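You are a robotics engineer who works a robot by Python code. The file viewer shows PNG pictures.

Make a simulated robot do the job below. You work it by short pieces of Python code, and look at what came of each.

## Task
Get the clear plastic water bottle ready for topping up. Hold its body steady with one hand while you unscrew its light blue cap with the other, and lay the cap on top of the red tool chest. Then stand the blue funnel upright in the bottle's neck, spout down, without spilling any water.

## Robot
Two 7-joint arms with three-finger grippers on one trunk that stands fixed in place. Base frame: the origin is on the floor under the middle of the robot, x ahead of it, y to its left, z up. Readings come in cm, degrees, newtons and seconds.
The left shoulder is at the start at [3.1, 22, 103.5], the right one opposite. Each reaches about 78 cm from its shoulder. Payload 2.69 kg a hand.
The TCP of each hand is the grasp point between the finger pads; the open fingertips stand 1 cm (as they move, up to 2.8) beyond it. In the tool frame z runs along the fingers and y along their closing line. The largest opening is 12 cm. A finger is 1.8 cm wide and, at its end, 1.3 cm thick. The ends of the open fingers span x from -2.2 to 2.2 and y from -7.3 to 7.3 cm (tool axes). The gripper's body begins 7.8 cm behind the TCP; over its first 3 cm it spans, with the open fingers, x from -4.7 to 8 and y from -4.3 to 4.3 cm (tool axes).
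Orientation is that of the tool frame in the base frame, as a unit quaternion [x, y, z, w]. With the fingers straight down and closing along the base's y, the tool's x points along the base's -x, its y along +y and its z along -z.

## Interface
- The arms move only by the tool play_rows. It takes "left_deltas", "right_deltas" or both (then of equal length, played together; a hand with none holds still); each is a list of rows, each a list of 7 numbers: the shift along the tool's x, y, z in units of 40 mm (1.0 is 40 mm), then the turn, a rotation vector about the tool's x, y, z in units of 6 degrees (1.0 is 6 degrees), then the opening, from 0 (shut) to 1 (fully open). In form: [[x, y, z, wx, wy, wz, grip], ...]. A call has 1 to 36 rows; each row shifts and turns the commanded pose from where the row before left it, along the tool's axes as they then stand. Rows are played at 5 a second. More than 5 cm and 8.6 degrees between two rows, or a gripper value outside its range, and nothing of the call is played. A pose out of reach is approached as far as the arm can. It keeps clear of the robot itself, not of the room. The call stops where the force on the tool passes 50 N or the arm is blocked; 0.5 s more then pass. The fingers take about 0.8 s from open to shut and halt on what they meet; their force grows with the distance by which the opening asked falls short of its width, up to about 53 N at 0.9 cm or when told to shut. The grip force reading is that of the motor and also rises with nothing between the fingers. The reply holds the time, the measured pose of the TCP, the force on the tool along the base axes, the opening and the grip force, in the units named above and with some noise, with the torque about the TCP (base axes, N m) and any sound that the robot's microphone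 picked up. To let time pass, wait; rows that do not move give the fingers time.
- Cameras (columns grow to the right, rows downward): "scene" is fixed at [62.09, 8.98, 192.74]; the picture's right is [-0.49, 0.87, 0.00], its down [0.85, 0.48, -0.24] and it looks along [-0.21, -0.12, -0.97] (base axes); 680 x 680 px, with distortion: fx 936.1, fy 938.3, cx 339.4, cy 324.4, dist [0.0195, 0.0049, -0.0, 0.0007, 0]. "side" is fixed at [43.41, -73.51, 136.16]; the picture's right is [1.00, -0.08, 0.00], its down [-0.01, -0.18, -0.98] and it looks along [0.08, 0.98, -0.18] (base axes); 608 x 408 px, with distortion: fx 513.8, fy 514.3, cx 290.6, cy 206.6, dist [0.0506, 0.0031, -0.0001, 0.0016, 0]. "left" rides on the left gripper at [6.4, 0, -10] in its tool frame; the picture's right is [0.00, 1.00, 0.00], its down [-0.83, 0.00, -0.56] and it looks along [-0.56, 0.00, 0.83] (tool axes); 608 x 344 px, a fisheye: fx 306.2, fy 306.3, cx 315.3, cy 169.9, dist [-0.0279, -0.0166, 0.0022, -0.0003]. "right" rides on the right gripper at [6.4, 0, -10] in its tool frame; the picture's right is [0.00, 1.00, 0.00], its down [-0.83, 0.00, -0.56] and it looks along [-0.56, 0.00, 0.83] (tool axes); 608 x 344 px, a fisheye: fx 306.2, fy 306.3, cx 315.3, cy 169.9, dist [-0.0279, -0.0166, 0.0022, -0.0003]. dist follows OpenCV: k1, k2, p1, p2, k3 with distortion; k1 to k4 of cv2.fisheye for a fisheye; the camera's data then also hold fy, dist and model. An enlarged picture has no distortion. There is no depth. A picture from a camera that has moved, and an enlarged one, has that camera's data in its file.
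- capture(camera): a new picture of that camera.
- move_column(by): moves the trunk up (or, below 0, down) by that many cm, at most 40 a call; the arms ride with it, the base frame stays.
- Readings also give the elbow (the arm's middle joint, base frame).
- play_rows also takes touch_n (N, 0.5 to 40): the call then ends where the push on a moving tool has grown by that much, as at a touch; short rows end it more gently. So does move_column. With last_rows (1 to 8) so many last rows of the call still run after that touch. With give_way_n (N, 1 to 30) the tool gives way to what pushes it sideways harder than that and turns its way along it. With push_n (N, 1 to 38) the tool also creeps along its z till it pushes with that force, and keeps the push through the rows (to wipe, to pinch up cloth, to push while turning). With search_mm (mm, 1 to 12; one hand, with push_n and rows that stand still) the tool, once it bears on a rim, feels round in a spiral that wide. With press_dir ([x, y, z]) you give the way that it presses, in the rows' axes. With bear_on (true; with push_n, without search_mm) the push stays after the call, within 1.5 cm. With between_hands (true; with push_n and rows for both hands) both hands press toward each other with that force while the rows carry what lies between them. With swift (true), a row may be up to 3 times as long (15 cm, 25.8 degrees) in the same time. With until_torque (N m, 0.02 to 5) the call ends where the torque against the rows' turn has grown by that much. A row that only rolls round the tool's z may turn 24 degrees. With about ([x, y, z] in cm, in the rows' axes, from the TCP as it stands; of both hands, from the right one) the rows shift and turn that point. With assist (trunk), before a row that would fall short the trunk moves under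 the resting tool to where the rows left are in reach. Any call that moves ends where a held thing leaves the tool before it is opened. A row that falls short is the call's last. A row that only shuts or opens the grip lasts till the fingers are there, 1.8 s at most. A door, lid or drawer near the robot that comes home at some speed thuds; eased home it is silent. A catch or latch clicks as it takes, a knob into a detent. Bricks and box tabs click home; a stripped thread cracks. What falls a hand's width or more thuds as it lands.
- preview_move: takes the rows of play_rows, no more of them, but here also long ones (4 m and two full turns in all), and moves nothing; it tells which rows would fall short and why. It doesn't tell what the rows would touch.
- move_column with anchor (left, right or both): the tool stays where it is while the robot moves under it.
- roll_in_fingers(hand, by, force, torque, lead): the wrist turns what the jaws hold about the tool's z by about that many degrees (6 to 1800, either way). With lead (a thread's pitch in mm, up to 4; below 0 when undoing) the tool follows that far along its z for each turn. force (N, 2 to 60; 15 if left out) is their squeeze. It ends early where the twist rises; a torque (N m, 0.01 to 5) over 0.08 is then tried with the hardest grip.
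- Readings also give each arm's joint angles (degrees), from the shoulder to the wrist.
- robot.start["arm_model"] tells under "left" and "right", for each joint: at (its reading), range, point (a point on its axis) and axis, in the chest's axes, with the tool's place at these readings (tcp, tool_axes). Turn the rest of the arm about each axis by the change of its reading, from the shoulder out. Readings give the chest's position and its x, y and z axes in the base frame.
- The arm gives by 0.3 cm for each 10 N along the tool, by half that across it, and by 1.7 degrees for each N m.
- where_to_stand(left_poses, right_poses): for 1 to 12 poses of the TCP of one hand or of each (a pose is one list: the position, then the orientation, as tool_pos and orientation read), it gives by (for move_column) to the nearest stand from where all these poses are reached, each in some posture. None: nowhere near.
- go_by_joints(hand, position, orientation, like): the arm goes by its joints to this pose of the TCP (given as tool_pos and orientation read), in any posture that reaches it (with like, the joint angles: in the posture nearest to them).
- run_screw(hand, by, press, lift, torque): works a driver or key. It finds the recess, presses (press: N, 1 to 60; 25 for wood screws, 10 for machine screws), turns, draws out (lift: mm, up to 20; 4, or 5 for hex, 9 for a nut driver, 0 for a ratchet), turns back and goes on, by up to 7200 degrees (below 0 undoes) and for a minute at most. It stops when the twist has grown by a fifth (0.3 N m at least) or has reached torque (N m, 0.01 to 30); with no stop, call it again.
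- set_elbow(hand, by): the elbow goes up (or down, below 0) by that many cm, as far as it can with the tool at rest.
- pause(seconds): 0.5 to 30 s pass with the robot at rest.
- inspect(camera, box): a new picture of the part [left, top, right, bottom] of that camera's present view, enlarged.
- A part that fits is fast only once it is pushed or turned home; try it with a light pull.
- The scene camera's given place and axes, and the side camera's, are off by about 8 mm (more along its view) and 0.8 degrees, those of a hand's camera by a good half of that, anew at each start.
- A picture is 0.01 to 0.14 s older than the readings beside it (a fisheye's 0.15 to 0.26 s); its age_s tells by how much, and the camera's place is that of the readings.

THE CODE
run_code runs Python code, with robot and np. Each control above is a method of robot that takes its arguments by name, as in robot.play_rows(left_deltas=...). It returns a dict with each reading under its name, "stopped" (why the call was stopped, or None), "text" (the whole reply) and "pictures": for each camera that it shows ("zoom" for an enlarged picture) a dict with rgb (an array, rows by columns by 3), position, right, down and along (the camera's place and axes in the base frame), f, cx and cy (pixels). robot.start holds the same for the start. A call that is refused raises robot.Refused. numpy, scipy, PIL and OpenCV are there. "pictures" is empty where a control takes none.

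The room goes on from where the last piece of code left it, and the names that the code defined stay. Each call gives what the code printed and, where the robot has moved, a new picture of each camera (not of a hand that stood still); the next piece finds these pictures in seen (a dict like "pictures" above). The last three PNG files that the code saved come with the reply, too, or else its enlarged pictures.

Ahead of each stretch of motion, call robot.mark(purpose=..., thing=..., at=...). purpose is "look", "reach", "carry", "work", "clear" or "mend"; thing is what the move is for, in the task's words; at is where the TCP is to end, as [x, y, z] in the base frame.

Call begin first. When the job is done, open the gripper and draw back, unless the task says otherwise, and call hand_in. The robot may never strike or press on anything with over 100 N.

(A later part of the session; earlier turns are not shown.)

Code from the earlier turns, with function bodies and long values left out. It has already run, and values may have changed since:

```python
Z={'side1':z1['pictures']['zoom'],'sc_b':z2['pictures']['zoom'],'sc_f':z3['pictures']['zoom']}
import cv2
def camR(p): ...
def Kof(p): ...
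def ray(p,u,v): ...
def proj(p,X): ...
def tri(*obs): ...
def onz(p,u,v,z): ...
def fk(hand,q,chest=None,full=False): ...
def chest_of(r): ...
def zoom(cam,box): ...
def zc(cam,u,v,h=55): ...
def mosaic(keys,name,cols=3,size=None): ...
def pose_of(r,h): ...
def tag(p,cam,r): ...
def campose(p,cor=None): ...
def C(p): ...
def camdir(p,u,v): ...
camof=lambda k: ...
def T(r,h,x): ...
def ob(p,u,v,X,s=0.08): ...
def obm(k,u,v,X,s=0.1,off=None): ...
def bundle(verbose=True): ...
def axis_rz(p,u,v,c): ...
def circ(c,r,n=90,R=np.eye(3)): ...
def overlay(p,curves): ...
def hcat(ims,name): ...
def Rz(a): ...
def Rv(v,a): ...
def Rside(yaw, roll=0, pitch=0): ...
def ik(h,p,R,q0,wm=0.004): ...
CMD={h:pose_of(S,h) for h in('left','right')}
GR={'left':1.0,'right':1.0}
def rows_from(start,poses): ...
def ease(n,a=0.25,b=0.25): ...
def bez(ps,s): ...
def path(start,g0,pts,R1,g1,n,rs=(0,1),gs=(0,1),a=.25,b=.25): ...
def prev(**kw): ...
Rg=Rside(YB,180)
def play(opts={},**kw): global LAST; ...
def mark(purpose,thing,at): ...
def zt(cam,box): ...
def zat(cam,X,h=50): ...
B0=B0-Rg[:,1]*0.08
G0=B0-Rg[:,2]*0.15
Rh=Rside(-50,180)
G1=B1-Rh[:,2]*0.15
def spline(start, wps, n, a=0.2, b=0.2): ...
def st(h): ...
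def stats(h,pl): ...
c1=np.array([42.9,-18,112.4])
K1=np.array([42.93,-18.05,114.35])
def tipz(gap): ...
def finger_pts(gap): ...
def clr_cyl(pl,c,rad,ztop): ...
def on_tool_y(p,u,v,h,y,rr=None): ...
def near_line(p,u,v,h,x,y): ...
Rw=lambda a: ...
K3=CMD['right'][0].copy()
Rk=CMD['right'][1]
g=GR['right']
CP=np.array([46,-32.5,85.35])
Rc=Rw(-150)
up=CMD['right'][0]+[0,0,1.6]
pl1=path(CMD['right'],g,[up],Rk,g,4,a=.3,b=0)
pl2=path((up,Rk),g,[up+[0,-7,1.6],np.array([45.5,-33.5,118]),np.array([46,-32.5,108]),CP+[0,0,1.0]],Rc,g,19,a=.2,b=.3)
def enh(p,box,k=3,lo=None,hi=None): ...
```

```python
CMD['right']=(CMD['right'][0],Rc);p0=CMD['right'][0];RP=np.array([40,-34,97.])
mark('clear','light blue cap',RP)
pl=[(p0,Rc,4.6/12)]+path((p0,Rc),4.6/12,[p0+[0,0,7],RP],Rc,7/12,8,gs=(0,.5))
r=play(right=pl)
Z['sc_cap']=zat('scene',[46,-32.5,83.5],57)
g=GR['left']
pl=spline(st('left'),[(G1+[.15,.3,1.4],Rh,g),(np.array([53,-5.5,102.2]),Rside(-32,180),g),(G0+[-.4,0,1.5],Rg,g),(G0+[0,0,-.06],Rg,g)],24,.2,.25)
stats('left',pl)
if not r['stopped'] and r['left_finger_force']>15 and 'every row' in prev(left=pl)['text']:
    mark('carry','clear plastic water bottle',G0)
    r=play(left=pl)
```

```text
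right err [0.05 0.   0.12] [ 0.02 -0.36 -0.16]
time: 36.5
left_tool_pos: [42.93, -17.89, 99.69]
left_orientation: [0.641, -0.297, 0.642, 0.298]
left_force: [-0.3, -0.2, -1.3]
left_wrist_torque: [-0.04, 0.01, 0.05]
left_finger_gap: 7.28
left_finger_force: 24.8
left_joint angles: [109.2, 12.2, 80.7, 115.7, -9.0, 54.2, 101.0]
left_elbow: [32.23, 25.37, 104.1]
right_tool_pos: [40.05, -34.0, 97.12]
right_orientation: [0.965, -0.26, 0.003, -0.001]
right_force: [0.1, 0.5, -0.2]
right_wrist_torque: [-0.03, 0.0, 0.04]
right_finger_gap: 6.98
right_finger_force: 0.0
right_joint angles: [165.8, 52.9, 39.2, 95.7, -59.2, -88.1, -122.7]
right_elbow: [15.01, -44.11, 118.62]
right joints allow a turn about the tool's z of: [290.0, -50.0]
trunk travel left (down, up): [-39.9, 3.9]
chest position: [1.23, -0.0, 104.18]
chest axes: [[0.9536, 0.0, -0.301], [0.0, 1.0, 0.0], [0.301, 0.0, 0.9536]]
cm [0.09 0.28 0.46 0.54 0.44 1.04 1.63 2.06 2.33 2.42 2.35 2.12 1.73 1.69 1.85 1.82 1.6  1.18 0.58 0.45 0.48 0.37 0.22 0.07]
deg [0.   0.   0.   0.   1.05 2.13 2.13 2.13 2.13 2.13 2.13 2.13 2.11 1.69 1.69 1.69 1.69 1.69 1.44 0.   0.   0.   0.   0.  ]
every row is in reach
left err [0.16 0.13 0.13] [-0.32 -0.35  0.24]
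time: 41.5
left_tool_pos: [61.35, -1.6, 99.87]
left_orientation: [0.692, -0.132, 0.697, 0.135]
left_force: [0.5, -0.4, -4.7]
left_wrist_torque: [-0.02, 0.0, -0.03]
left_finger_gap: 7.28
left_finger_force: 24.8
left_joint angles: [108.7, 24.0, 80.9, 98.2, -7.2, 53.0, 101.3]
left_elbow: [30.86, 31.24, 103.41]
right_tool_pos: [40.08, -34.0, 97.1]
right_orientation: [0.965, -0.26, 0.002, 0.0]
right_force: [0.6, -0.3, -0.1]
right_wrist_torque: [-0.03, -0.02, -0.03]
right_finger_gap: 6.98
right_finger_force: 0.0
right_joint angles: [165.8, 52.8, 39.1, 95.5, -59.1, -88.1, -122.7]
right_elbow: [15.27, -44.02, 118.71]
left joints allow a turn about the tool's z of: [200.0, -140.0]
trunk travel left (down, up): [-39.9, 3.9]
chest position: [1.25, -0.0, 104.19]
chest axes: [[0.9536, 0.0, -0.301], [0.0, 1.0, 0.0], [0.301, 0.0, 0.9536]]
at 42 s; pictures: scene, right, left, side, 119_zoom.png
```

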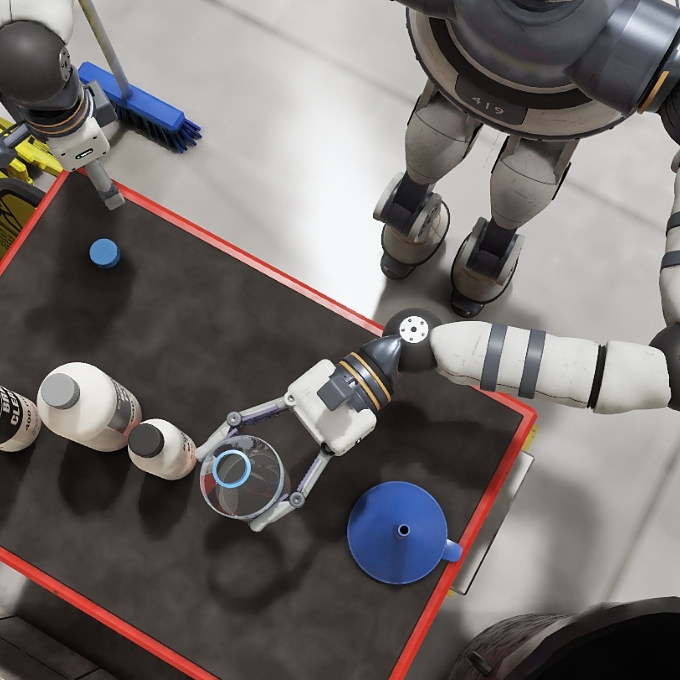

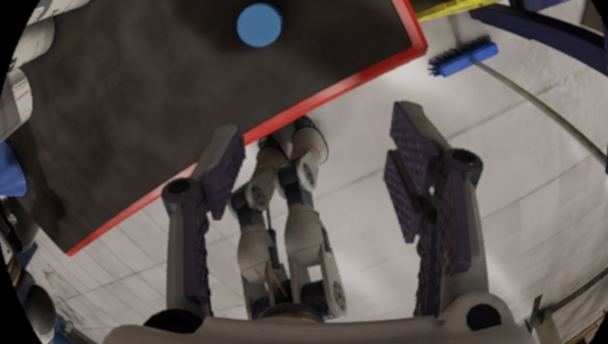

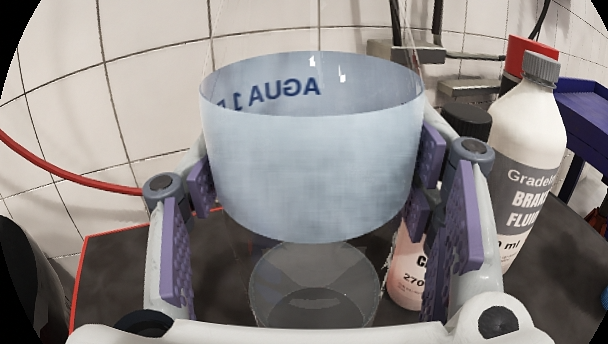

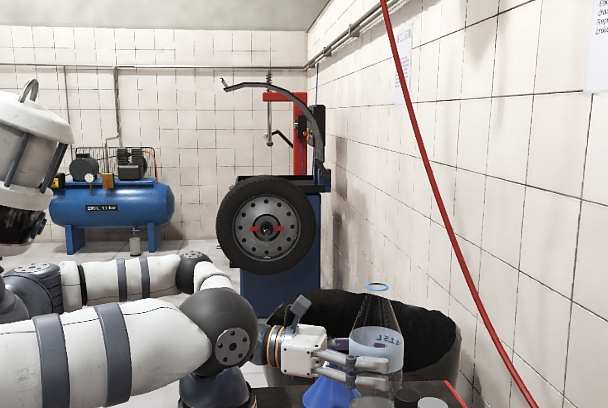

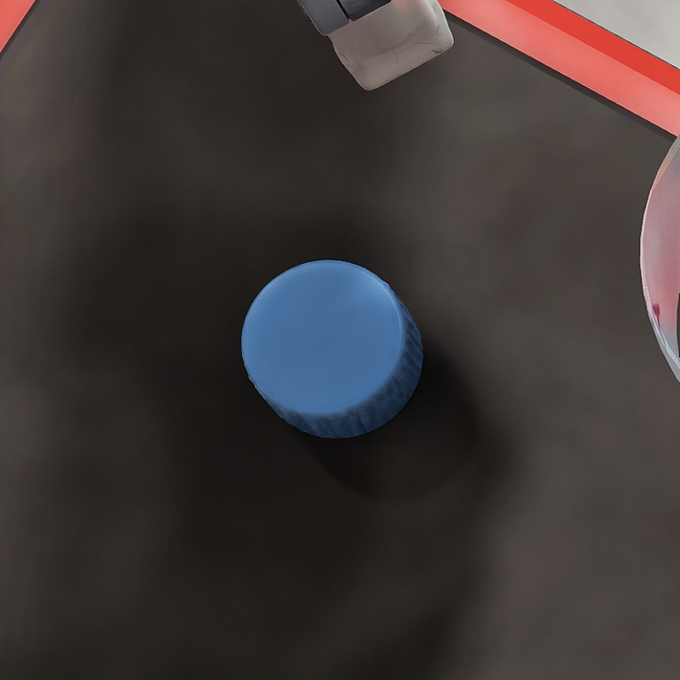

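```python
CH=chest_of(LAST)
p0=CMD['left'][0]+[0,0,-.17]
r=play(left=[(p0,Rg,GR['left'])])
YF=-18;Rf=Rside(YF,178);FX=np.array([58.03,14.75,0]);GF=FX+[0,0,92.45]-Rf[:,2]*.9
zb=Rg[:,2]
back=p0-zb*7.2+[0,0,.2]
pl1=[(p0,Rg,8.2/12),(p0,Rg,10/12)]+path((p0,Rg),10/12,[back],Rg,10/12,5,a=.4,b=0)
pl2=path((back,Rg),10/12,[back-zb*4.5,GF+[-1.5,-5,8.5],GF+[0,0,8.5],GF+[0,0,1.3]],Rf,5/12,12,gs=(.2,1),a=0,b=.35)
print(np.array([p for p,_,_ in pl2]))
print(clr_cyl(pl1+pl2,B0,4.03,113),clr_cyl(pl1+pl2,FX,.8,95.4))
print(ik('left',GF,Rf,np.array(LAST['left_joint angles']),.02))
prev(left=pl1+pl2+[(GF,Rf,.2),(GF+[0,0,12],Rf@Rz(60),.2),(GF+[0,0,22],Rf@Rz(140),.2),(np.array([60.5,-1.5,117]),Rf@Rz(180),.2)]);
```

```text
left err [-0.06  0.04  0.13] [-0.17 -0.46  0.41]
time: 42.0
left_tool_pos: [61.13, -1.69, 99.7]
left_orientation: [0.692, -0.132, 0.698, 0.133]
left_force: [0.3, 0.3, -1.5]
left_wrist_torque: [0.07, -0.01, -0.01]
left_finger_gap: 7.28
left_finger_force: 24.7
left_joint angles: [108.7, 23.9, 80.9, 98.3, -7.3, 53.1, 101.2]
left_elbow: [30.86, 31.24, 103.41]
right_tool_pos: [40.06, -33.99, 97.12]
right_orientation: [0.965, -0.26, 0.002, 0.0]
right_force: [-0.2, -0.4, 0.6]
right_wrist_torque: [0.0, 0.01, 0.0]
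right_finger_gap: 6.98
right_finger_force: 0.2
right_joint angles: [165.7, 52.8, 39.1, 95.5, -59.1, -88.1, -122.7]
right_elbow: [14.85, -44.02, 118.81]
left joints allow a turn about the tool's z of: [200.0, -140.0]
trunk travel left (down, up): [-39.9, 3.9]
chest position: [1.23, -0.0, 104.2]
chest axes: [[0.9538, 0.0, -0.3006], [0.0, 1.0, 0.0], [0.3006, 0.0, 0.9538]]
[[ 53.21   2.32  99.86]
 [ 53.13   4.25 100.05]
 [ 53.58   6.14 100.17]
 [ 54.24   7.97 100.2 ]
 [ 54.99   9.77 100.06]
 [ 55.75  11.52  99.66]
 [ 56.44  13.12  98.8 ]
 [ 56.92  14.31  97.35]
 [ 57.11  14.83  95.83]
 [ 57.16  14.99  94.68]
 [ 57.17  15.03  93.98]
 [ 57.17  15.03  93.75]]
[0.07 0.97 0.98 0.97 1.31 2.18 3.39 4.29 4.26 3.96 3.84 4.2  5.1  6.33 7.47 8.11 8.39 8.51 8.54] [10.84  9.89  9.62  8.93  8.23  7.85  7.81  7.18  5.82  4.77  4.02  3.67  3.26  2.47  1.79  1.82  1.8   1.72  1.68]
(array([ 97.92,  53.59,  78.87, 115.07, -27.16,  47.5 , 111.79]), 0.0)
every row is in reach
at 42 s; pictures: scene, left, side
```

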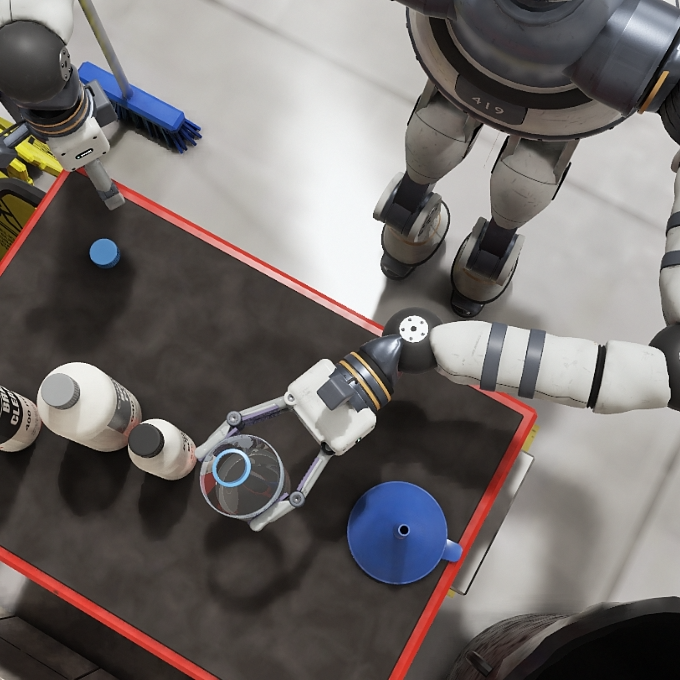

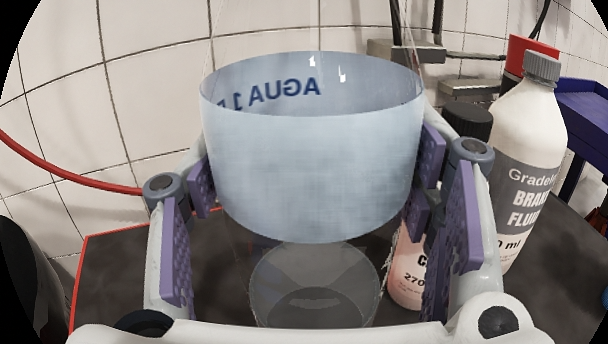

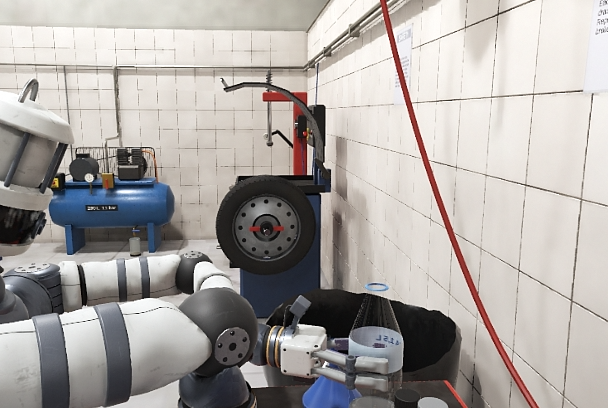

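```python
mark('clear','clear plastic water bottle',back)
r=play(left=pl1)
if not r['stopped']:
    pl2=path((back,Rg),10/12,[back-zb*3.5,GF+[-1.5,-5,8.5],GF+[0,0,8.5],GF+[0,0,1.3]],Rf,5/12,13,gs=(.2,1),a=.15,b=.35)
    mark('reach','blue funnel',GF)
    r=play(left=pl2)
    Z['l_sp']=zat('left',FX+[0,0,92.5],95);Z['side_sp']=zat('side',FX+[0,0,92.5],36)
    cur=[circ([*FX[:2],z],rr,40) for z,rr in[(95.37,.61),(90.1,.86)]]
    hcat([overlay(Z[k],cur) for k in('l_sp','side_sp')],'a.png')
    Z['side_r']=zat('side',[61.3,-1.8,111.5],34);Z['sc_r']=zat('scene',[61.3,-1.8,111.5],57)
    cur=[circ([61.34,-1.86,z],rr,50) for z,rr in[(111.05,1.68),(112.75,1.38)]]
    hcat([overlay(Z[k],cur) for k in('side_r','sc_r')],'b.png')
```

```text
left err [-0.1  -0.01 -0.06] [-0.17 -0.05  0.16]
time: 44.8
left_tool_pos: [54.42, 0.96, 99.71]
left_orientation: [0.694, -0.133, 0.695, 0.135]
left_force: [0.1, 0.0, -0.6]
left_wrist_torque: [-0.03, -0.03, 0.01]
left_finger_gap: 9.96
left_finger_force: 0.1
left_joint angles: [109.0, 32.8, 80.1, 118.2, -7.5, 64.1, 99.8]
left_elbow: [29.03, 35.6, 103.88]
right_tool_pos: [40.03, -34.0, 97.17]
right_orientation: [0.965, -0.26, 0.002, 0.0]
right_force: [-0.6, -0.3, -0.8]
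right_wrist_torque: [-0.02, -0.01, 0.02]
right_finger_gap: 6.98
right_finger_force: 0.0
right_joint angles: [165.8, 52.8, 39.1, 95.4, -59.0, -88.2, -122.8]
right_elbow: [14.96, -44.0, 118.38]
left joints allow a turn about the tool's z of: [360.0, -140.0]
trunk travel left (down, up): [-39.9, 3.9]
chest position: [1.2, 0.01, 104.19]
chest axes: [[0.9538, 0.0, -0.3005], [0.0, 1.0, -0.0001], [0.3005, 0.0001, 0.9538]]
left err [0.08 0.1  0.15] [-0.21 -0.45 -0.06]
time: 47.8
left_tool_pos: [57.25, 15.13, 93.9]
left_orientation: [0.697, -0.098, 0.699, 0.124]
left_force: [0.6, -0.2, -0.5]
left_wrist_torque: [0.01, 0.0, 0.01]
left_finger_gap: 5.02
left_finger_force: 0.0
left_joint angles: [99.6, 54.1, 79.1, 115.8, -25.3, 47.2, 110.9]
left_elbow: [22.04, 43.68, 100.37]
right_tool_pos: [40.06, -33.98, 97.18]
right_orientation: [0.965, -0.26, 0.002, 0.0]
right_force: [0.1, -0.2, 0.3]
right_wrist_torque: [0.01, -0.01, 0.03]
right_finger_gap: 6.98
right_finger_force: 0.0
right_joint angles: [165.8, 52.8, 39.1, 95.5, -59.1, -88.2, -122.8]
right_elbow: [14.8, -43.94, 118.41]
left joints allow a turn about the tool's z of: [320.0, -120.0]
trunk travel left (down, up): [-39.9, 3.9]
chest position: [1.21, -0.0, 104.19]
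chest axes: [[0.9538, 0.0, -0.3006], [0.0, 1.0, 0.0], [0.3006, 0.0, 0.9538]]
at 48 s; pictures: scene, left, side, a.png, b.png
```

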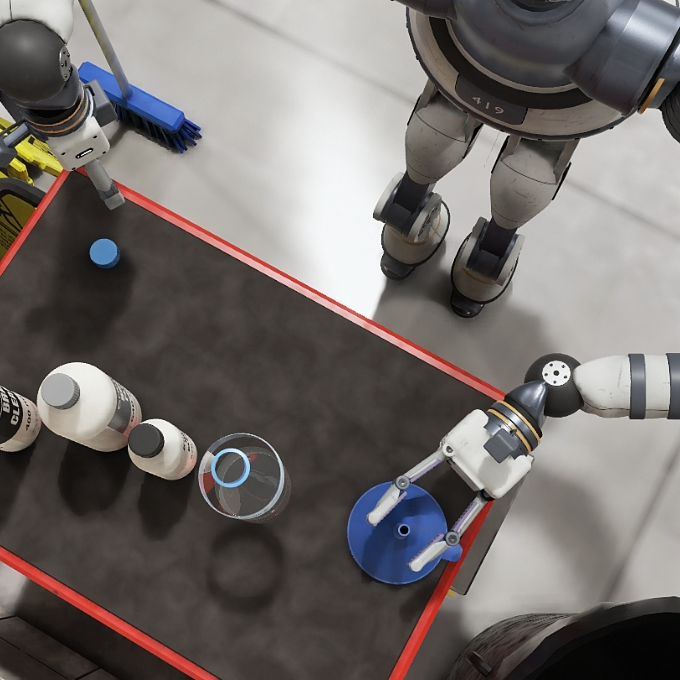

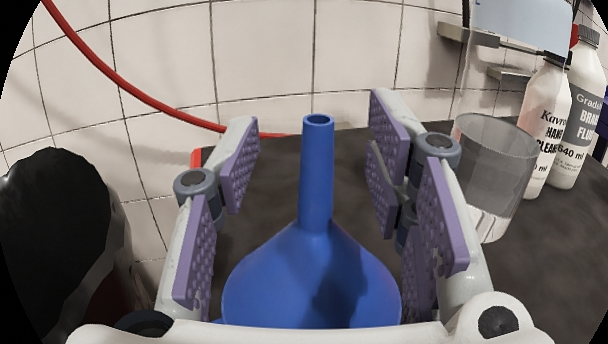

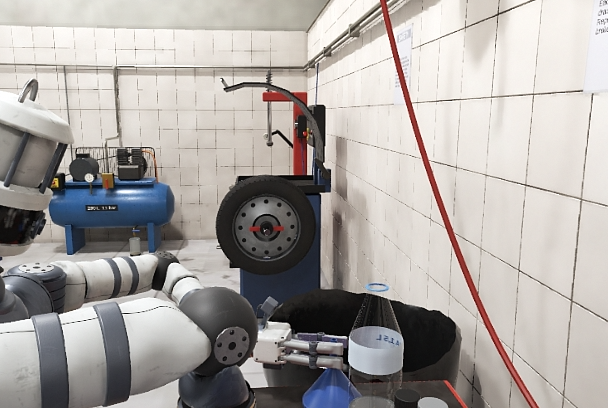

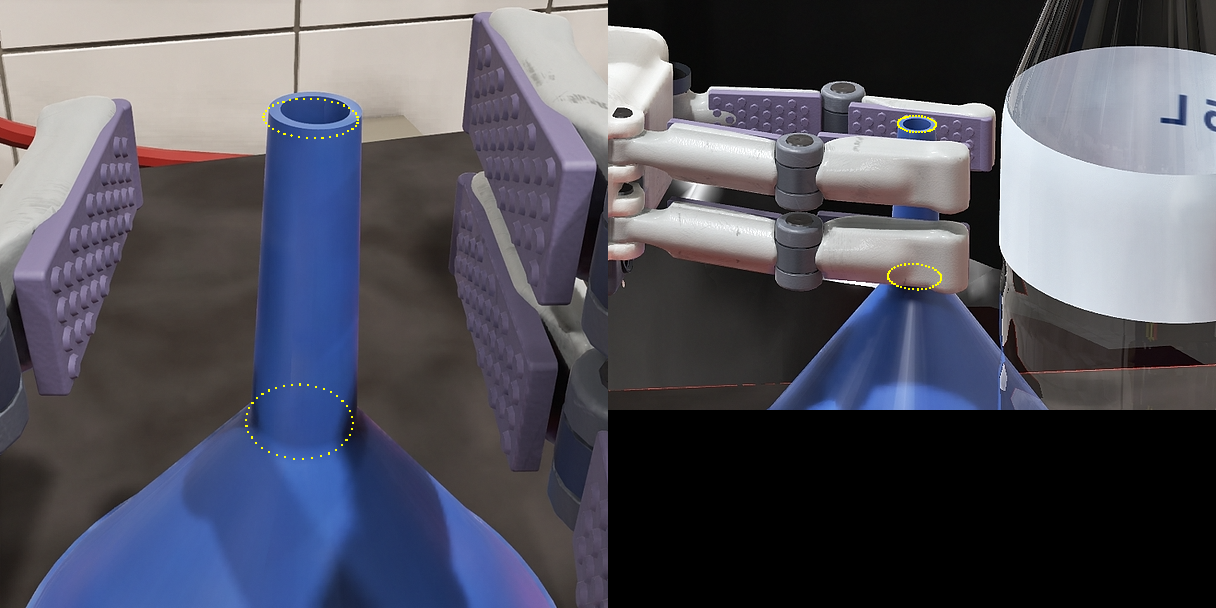

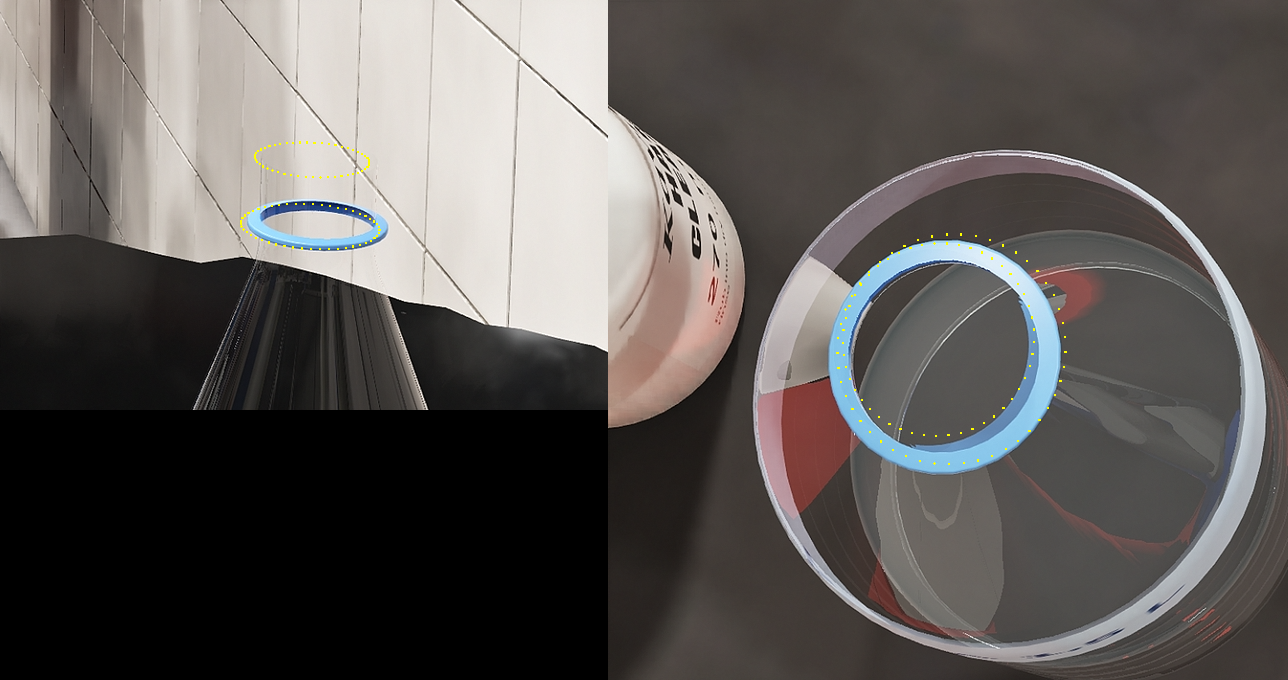

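```python
ring,res=tri((C(Z['side_r']),317.5,224.5),(C(Z['sc_r']),945-608,356));print('ring',ring,res)
tipm,res=tri((C(Z['l_sp']),315,111),(C(Z['side_sp']),917-608,124),(C(Z['sc_f']),315,319));print('tip',tipm,res)
def in_tool(X,h='left'): p,R=pose_of(LAST,h);return R.T@(np.array(X)-p)
print(in_tool(tipm),axis_rz(Z['l_sp'],253,421,tipm),axis_rz(Z['l_sp'],357,425,tipm))
GF2=GF+[-.03,-.1,-.17]
mark('reach','blue funnel',GF2)
pl=path(CMD['left'],GR['left'],[GF2],Rf,2.6/12,4)+[(GF2,Rf,1.8/12),(GF2,Rf,1.0/12)]
r=play(left=pl)
Z['l_sp']=zat('left',FX+[0,0,92.5],95);Z['side_sp']=zat('side',FX+[0,0,92.5],36)
hcat([overlay(Z[k],[]) for k in('l_sp','side_sp')],'a.png')
```

```text
ring [ 61.5   -1.89 111.1 ] [0.02, 0.02]
tip [58.03 14.72 95.43] [0.03, 0.03, 0.03]
[1.51 0.21 0.88] (0.78, 90.08) (0.9, 90.1)
left err [0.11 0.03 0.12] [-0.19 -0.37 -0.05]
time: 50.5
left_tool_pos: [57.25, 14.96, 92.4]
left_orientation: [0.698, -0.098, 0.699, 0.124]
left_force: [0.4, 0.4, 0.9]
left_mean force: [0.27, 0.04, 1.43]
left_wrist_torque: [-0.04, 0.01, -0.01]
left_finger_gap: 1.75
left_finger_force: 33.3
left_joint angles: [97.5, 53.3, 78.9, 114.7, -28.1, 47.7, 112.5]
left_elbow: [22.19, 43.76, 99.51]
right_tool_pos: [40.06, -33.98, 97.15]
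right_orientation: [0.965, -0.26, 0.002, 0.0]
right_force: [0.6, 0.2, -0.4]
right_mean force: [0.0, 0.05, -0.38]
right_wrist_torque: [0.0, -0.01, 0.0]
right_finger_gap: 6.98
right_finger_force: 0.0
right_joint angles: [165.8, 52.8, 39.1, 95.5, -59.1, -88.2, -122.8]
right_elbow: [15.09, -44.17, 118.33]
left joints allow a turn about the tool's z of: [320.0, -120.0]
trunk travel left (down, up): [-39.9, 3.9]
chest position: [1.22, -0.0, 104.19]
chest axes: [[0.9537, 0.0, -0.3007], [0.0, 1.0, 0.0], [0.3007, 0.0, 0.9537]]
at 51 s; pictures: scene, left, side, a.png
```

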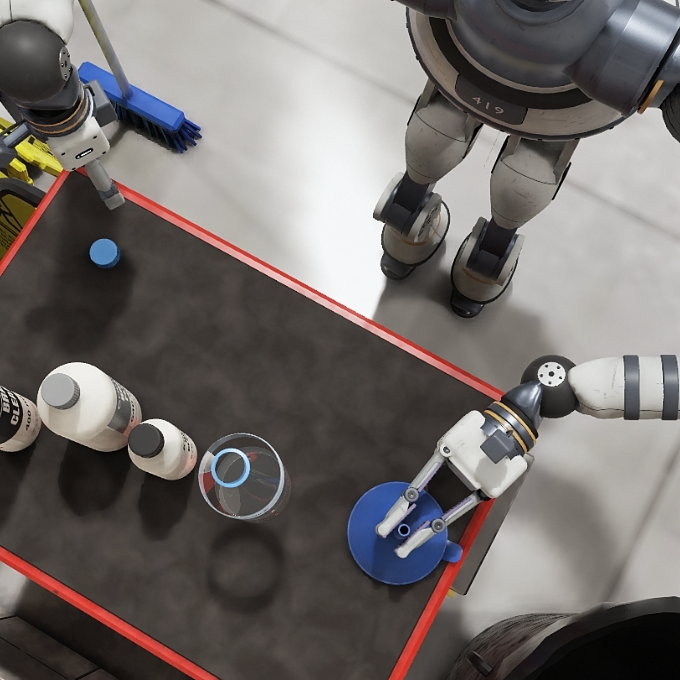

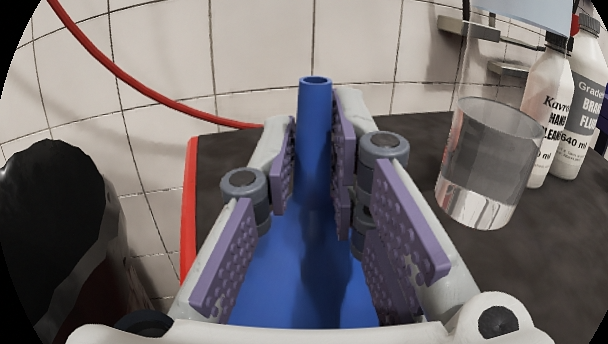

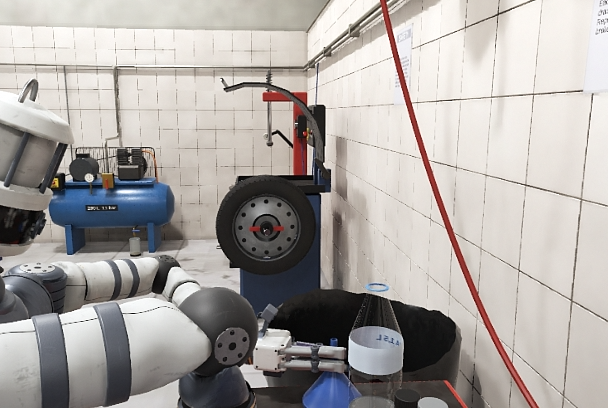

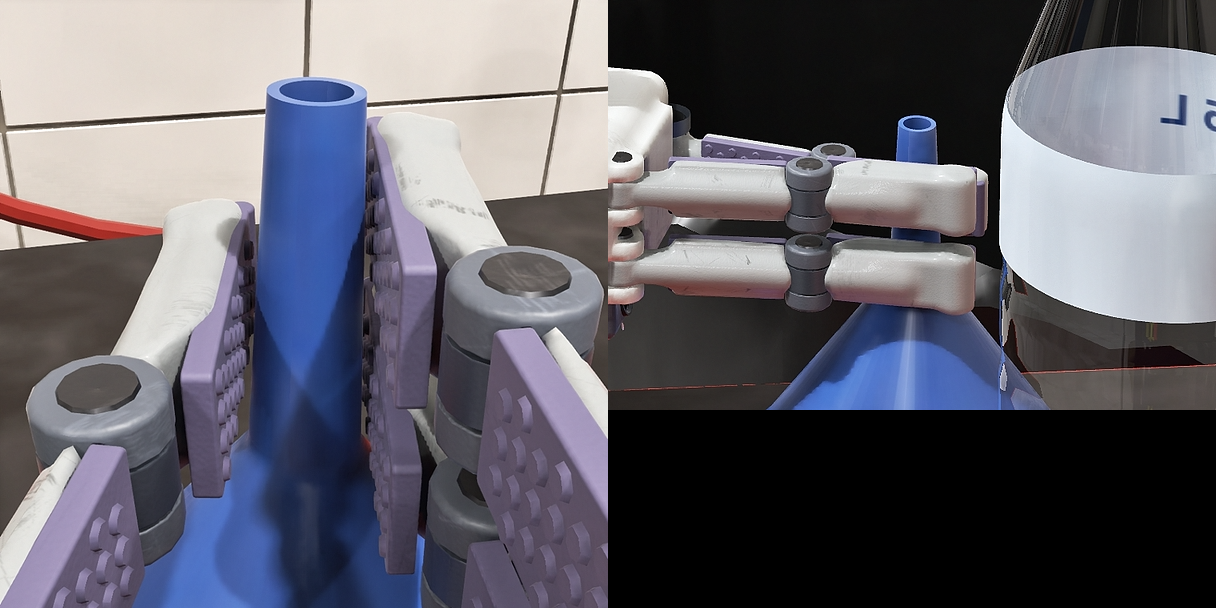

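```python
NK=np.array([ring[0],ring[1],112.8])
mark('carry','blue funnel',NK+[-.85,.28,2.4])
p0=CMD['left'][0]
r=play(left=path(CMD['left'],GR['left'],[p0+[0,0,4]],Rf,GR['left'],4,a=.5,b=.1))
Z['l_sp2']=zat('left',FX+[0,0,96.5],95);Z['side_sp2']=zat('side',FX+[0,0,93],50)
hcat([overlay(Z[k],[]) for k in('l_sp2','side_sp2')],'a.png')
```

```text
left err [ 0.15 -0.06  0.17] [-0.27 -0.35  0.19]
time: 51.7
left_tool_pos: [57.29, 14.87, 96.45]
left_orientation: [0.698, -0.096, 0.699, 0.123]
left_force: [-0.2, -0.8, -0.2]
left_wrist_torque: [-0.02, 0.02, -0.02]
left_finger_gap: 1.75
left_finger_force: 32.7
left_joint angles: [103.8, 54.5, 79.3, 117.5, -19.4, 47.2, 107.7]
left_elbow: [21.97, 44.37, 101.7]
right_tool_pos: [40.07, -33.99, 97.16]
right_orientation: [0.965, -0.26, 0.002, 0.0]
right_force: [-0.1, 0.0, 0.6]
right_wrist_torque: [-0.03, 0.0, 0.03]
right_finger_gap: 6.98
right_finger_force: 0.1
right_joint angles: [165.8, 52.8, 39.1, 95.5, -59.1, -88.2, -122.8]
right_elbow: [15.09, -44.17, 118.33]
left joints allow a turn about the tool's z of: [310.0, -120.0]
trunk travel left (down, up): [-39.9, 3.9]
chest position: [1.21, -0.01, 104.19]
chest axes: [[0.9538, 0.0, -0.3006], [0.0, 1.0, 0.0001], [0.3006, -0.0001, 0.9538]]
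at 52 s; pictures: scene, left, side, a.png
```

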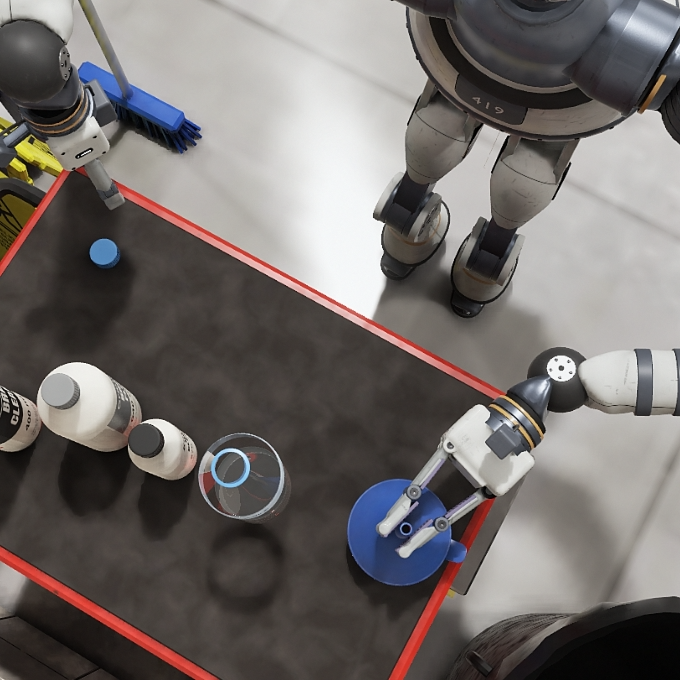

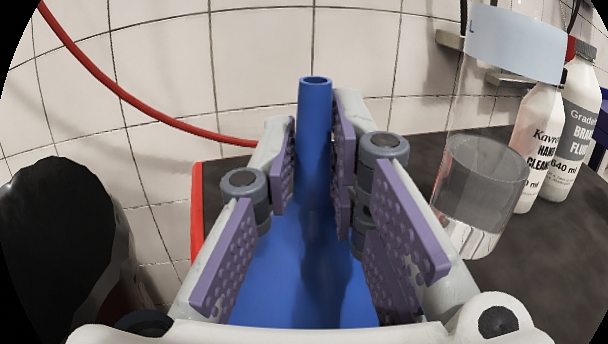

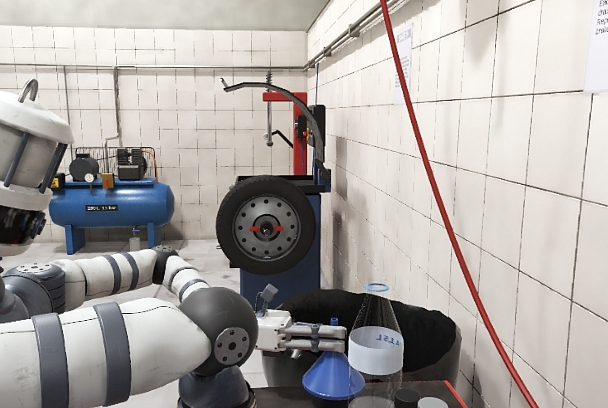

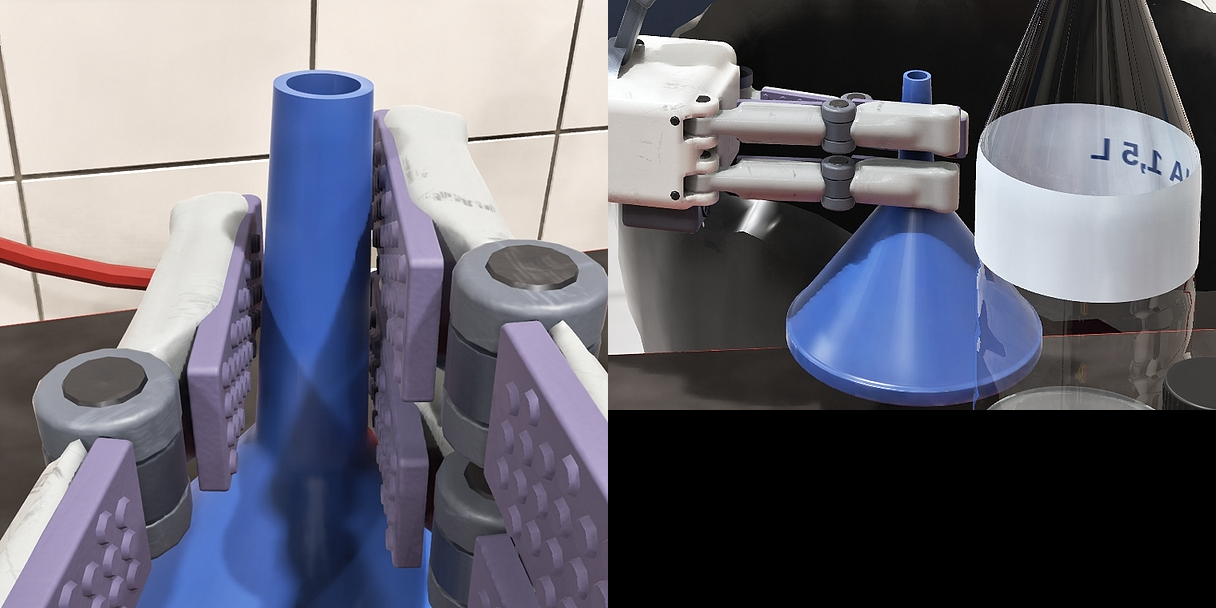

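```python
Rp=Rf@Rz(180);TIP=np.array([3.03,0.08,0.82]);AX=Rf.T@np.array([0,0,1.])
HV=NK+[0,0,1.5]-Rp@TIP
p0=CMD['left'][0];n=27
s=ease(n,.15,.25);P=bez([p0,p0+[0,0,16],np.array([57.5,13,122]),HV+[0,1.5,3.5],HV],s)
A=np.r_[180*ease(24,.08,.14),180,180,180]
pl=[(P[i],Rf@Rz(A[i]),GR['left']) for i in range(n)]
stats('left',pl)
e1=np.cross(AX,[0,0,1]);e1/=np.linalg.norm(e1);RF=np.c_[e1,np.cross(AX,e1),AX]
body=[finger_pts(1.75)]+[circ(TIP-AX*d,rr,24,RF) for d,rr in[(0,.62),(5.3,.9),(9,3.5),(12,5.8),(12.8,7.8)]]
body+=[np.array([[x,y,z] for x in(-4.7,0,4,8.7) for y in(-4.3,0,4.3) for z in(-7.8,-13)])];body=np.vstack(body)
def clr_bottle(pl,body):
    o=[]
    for p,R,g in pl:
        X=p+body@R.T;dr=np.linalg.norm(X[:,:2]-NK[:2],axis=1)-np.interp(X[:,2],[103.3,110.3],[4.05,1.7]);dz=X[:,2]-NK[2]
        o.append(min(np.min(np.where((dr>0)&(dz>0),np.hypot(dr,dz),np.maximum(dr,dz))),X[:,2].min()-82.8))
    return np.array(o)
cl=clr_bottle(pl,body);print(cl)
if 'every row' in prev(left=pl+[(HV-[0,0,2.3],Rp,.1)])['text'] and cl.min()>1.2:
    r=play(left=pl)
    Z['l_h']=zat('left',NK+[0,0,.5],70);Z['side_hh']=zat('side',NK+[0,0,5.5],62);Z['sc_h']=zat('scene',NK+[0,0,12],115)
    hcat([overlay(Z[k],[]) for k in('l_h','side_hh')],'a.png');hcat([Z['sc_h']['rgb']],'b.png')
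```

```text
cm [0.2  0.6  1.   1.4  1.62 1.62 1.62 1.62 1.62 1.62 1.62 1.62 1.62 1.62 1.62 1.62 1.62 1.62 1.62 1.62 1.56 1.32 1.08 0.84 0.6  0.36 0.12]
deg [2.19 6.58 8.42 8.42 8.42 8.42 8.42 8.42 8.42 8.42 8.42 8.42 8.42 8.42 8.42 8.42 8.42 8.42 8.42 8.42 8.42 6.26 3.76 1.25 0.   0.   0.  ]
[ 3.62  3.45  3.67  4.54  5.89  7.51  9.25  9.51  9.77 10.   10.19 10.32  9.7   9.05  8.37  7.65  6.88  6.08  5.25  4.46  3.76  3.24  2.79  2.34  1.91  1.61
  1.5 ]
every row is in reach
left err [-0.07 -0.16  0.04] [-0.11 -0.38  0.19]
time: 57.4
left_tool_pos: [60.66, -1.77, 117.37]
left_orientation: [0.097, 0.698, -0.122, 0.699]
left_force: [0.1, 0.6, -0.2]
left_wrist_torque: [-0.04, 0.0, 0.01]
left_finger_gap: 1.75
left_finger_force: 33.3
left_joint angles: [156.7, 11.3, 51.3, 93.3, 26.0, 41.8, -57.3]
left_elbow: [23.52, 25.64, 124.27]
right_tool_pos: [40.06, -33.99, 97.17]
right_orientation: [0.965, -0.26, 0.002, 0.0]
right_force: [-0.4, -0.4, -0.6]
right_wrist_torque: [-0.01, 0.01, 0.0]
right_finger_gap: 6.98
right_finger_force: 0.1
right_joint angles: [165.9, 52.8, 39.2, 95.5, -59.0, -88.2, -122.8]
right_elbow: [14.95, -44.0, 118.56]
left joints allow a turn about the tool's z of: [140.0, -320.0]
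trunk travel left (down, up): [-39.9, 3.9]
chest position: [1.23, -0.0, 104.15]
chest axes: [[0.9534, 0.0, -0.3018], [0.0, 1.0, 0.0], [0.3018, 0.0, 0.9534]]
at 57 s; pictures: scene, left, side, a.png, b.png
```

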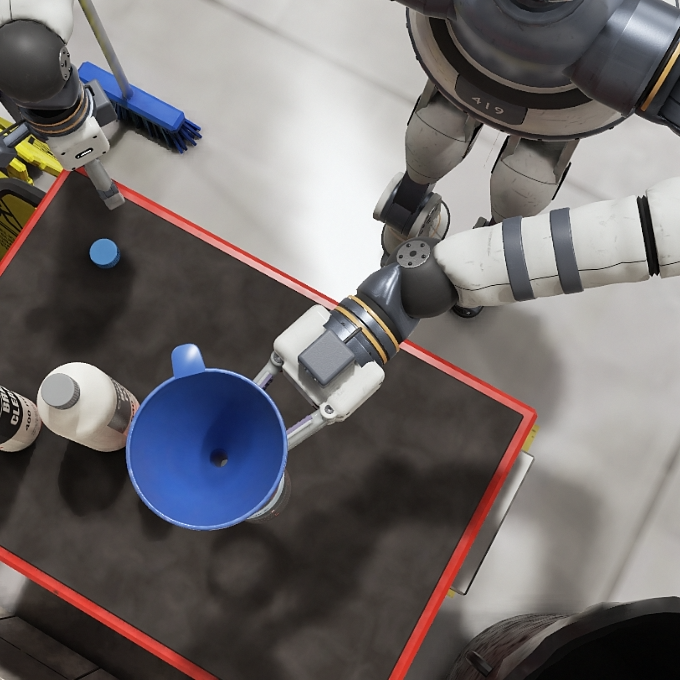

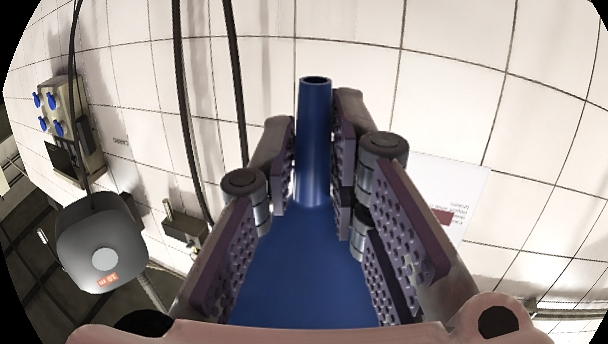

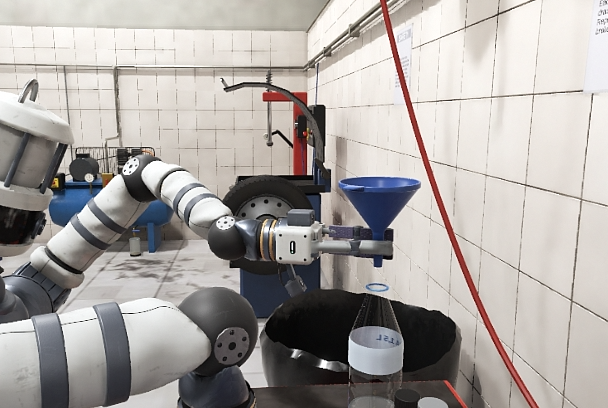

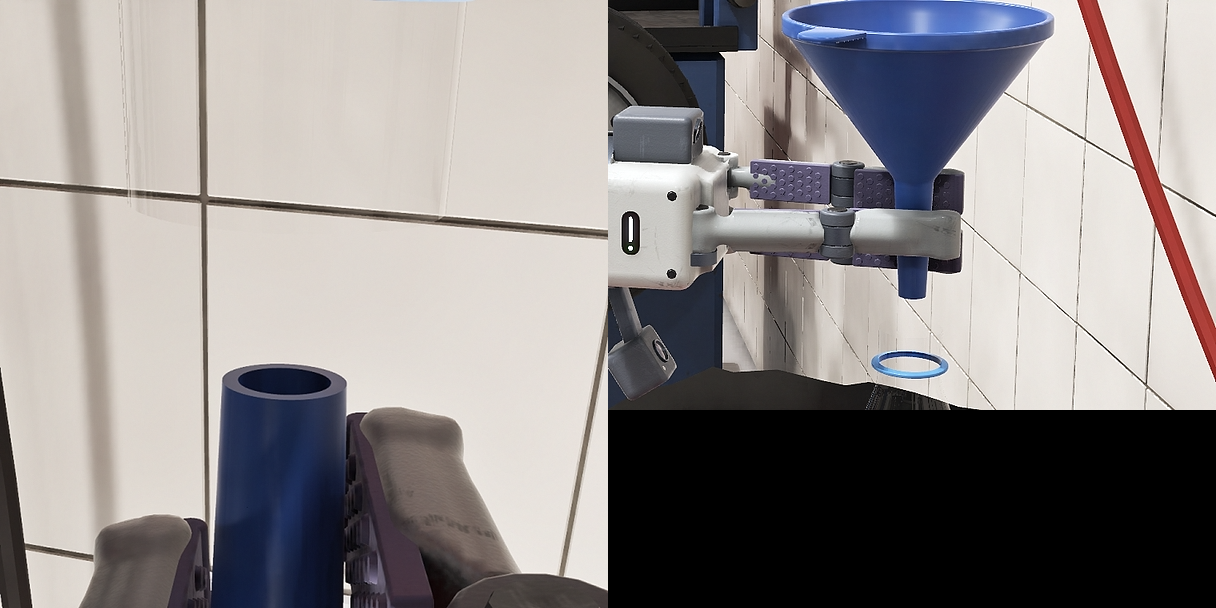

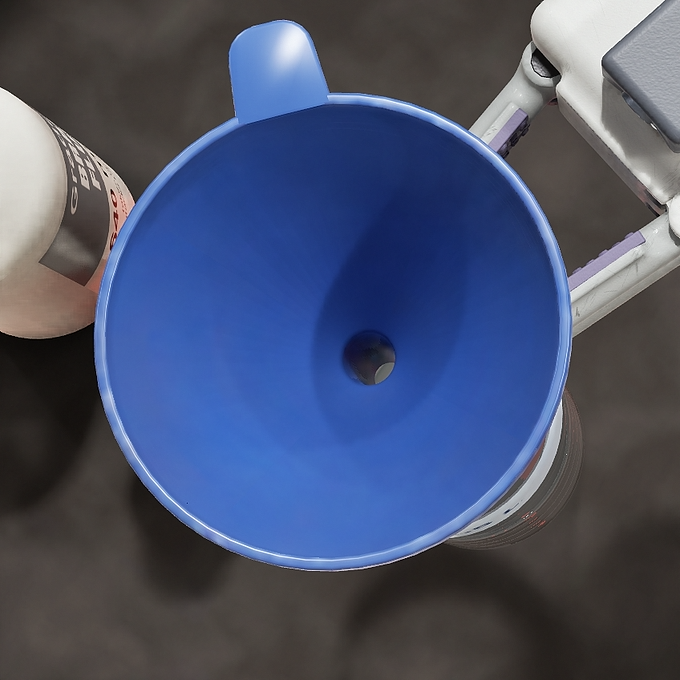

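```python
Z['side_h2']=zat('side',NK+[0,0,7],70)
tip2,res=tri((C(Z['l_h']),284.5,382),(C(Z['side_hh']),912-608,296));print('tip',tip2,res,in_tool(tip2))
o,d=ray(C(Z['l_h']),286,210);t=((NK[:2]-o[:2])@d[:2])/(d[:2]@d[:2]);print('neck top in left cam',o+t*d, 'neck',NK)
o,d=ray(C(Z['l_h']),284.5,382);t=((NK[:2]-o[:2])@d[:2])/(d[:2]@d[:2]);print('tip in left cam',o+t*d)
rim,res=tri((C(Z['sc_h']),333.5,332),(C(Z['side_hh']),918.5-608,17));print('rim',rim,res)
v=rim-tip2;print(np.degrees(v[:2]/v[2]),np.linalg.norm(v))
```

```text
tip [ 61.49  -2.02 114.27] [0.03, 0.03] [3.11 0.12 0.85]
neck top in left cam [ 61.45  -2.05 112.71] neck [ 61.5   -1.89 112.8 ]
tip in left cam [ 61.46  -2.02 114.23]
rim [ 61.4   -1.86 126.74] [0.02, 0.02]
[-0.42  0.77] 12.472796638750403
at 57 s; pictures: 159_zoom.png
```

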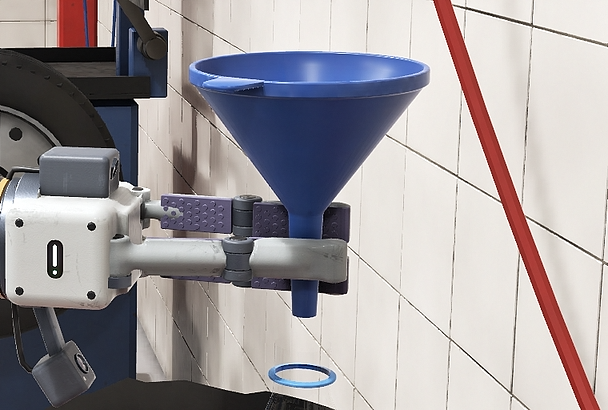

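```python
p0=CMD['left'][0];IN=p0+[0.02,0,-2.24]
mark('carry','blue funnel',IN)
r=play(dict(touch_n=2.5),left=path(CMD['left'],GR['left'],[IN],Rp,GR['left'],6,a=.2,b=.5))
Z['l_h']=zat('left',NK+[0,0,.5],70);Z['side_hh']=zat('side',NK+[0,0,1.5],34)
hcat([overlay(Z[k],[]) for k in('l_h','side_hh')],'a.png')
```

```text
left err [-0.12 -0.08 -0.04] [-0.19 -0.37  0.11]
time: 59.0
left_tool_pos: [60.63, -1.69, 115.05]
left_orientation: [0.097, 0.698, -0.123, 0.699]
left_force: [0.1, 1.0, 0.1]
left_wrist_torque: [-0.03, 0.02, -0.02]
left_finger_gap: 1.75
left_finger_force: 33.5
left_joint angles: [154.1, 11.7, 51.2, 95.5, 21.9, 44.8, -54.7]
left_elbow: [24.46, 26.13, 123.25]
right_tool_pos: [40.07, -33.98, 97.17]
right_orientation: [0.965, -0.26, 0.002, 0.0]
right_force: [-0.2, -0.9, 0.1]
right_wrist_torque: [-0.02, 0.01, 0.02]
right_finger_gap: 6.98
right_finger_force: 0.1
right_joint angles: [165.9, 52.8, 39.2, 95.5, -59.0, -88.2, -122.8]
right_elbow: [14.95, -44.0, 118.56]
left joints allow a turn about the tool's z of: [150.0, -320.0]
trunk travel left (down, up): [-39.9, 3.9]
chest position: [1.24, -0.0, 104.15]
chest axes: [[0.9534, 0.0, -0.3018], [0.0, 1.0, 0.0], [0.3018, 0.0, 0.9534]]
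at 59 s; pictures: scene, left, side, a.png
```

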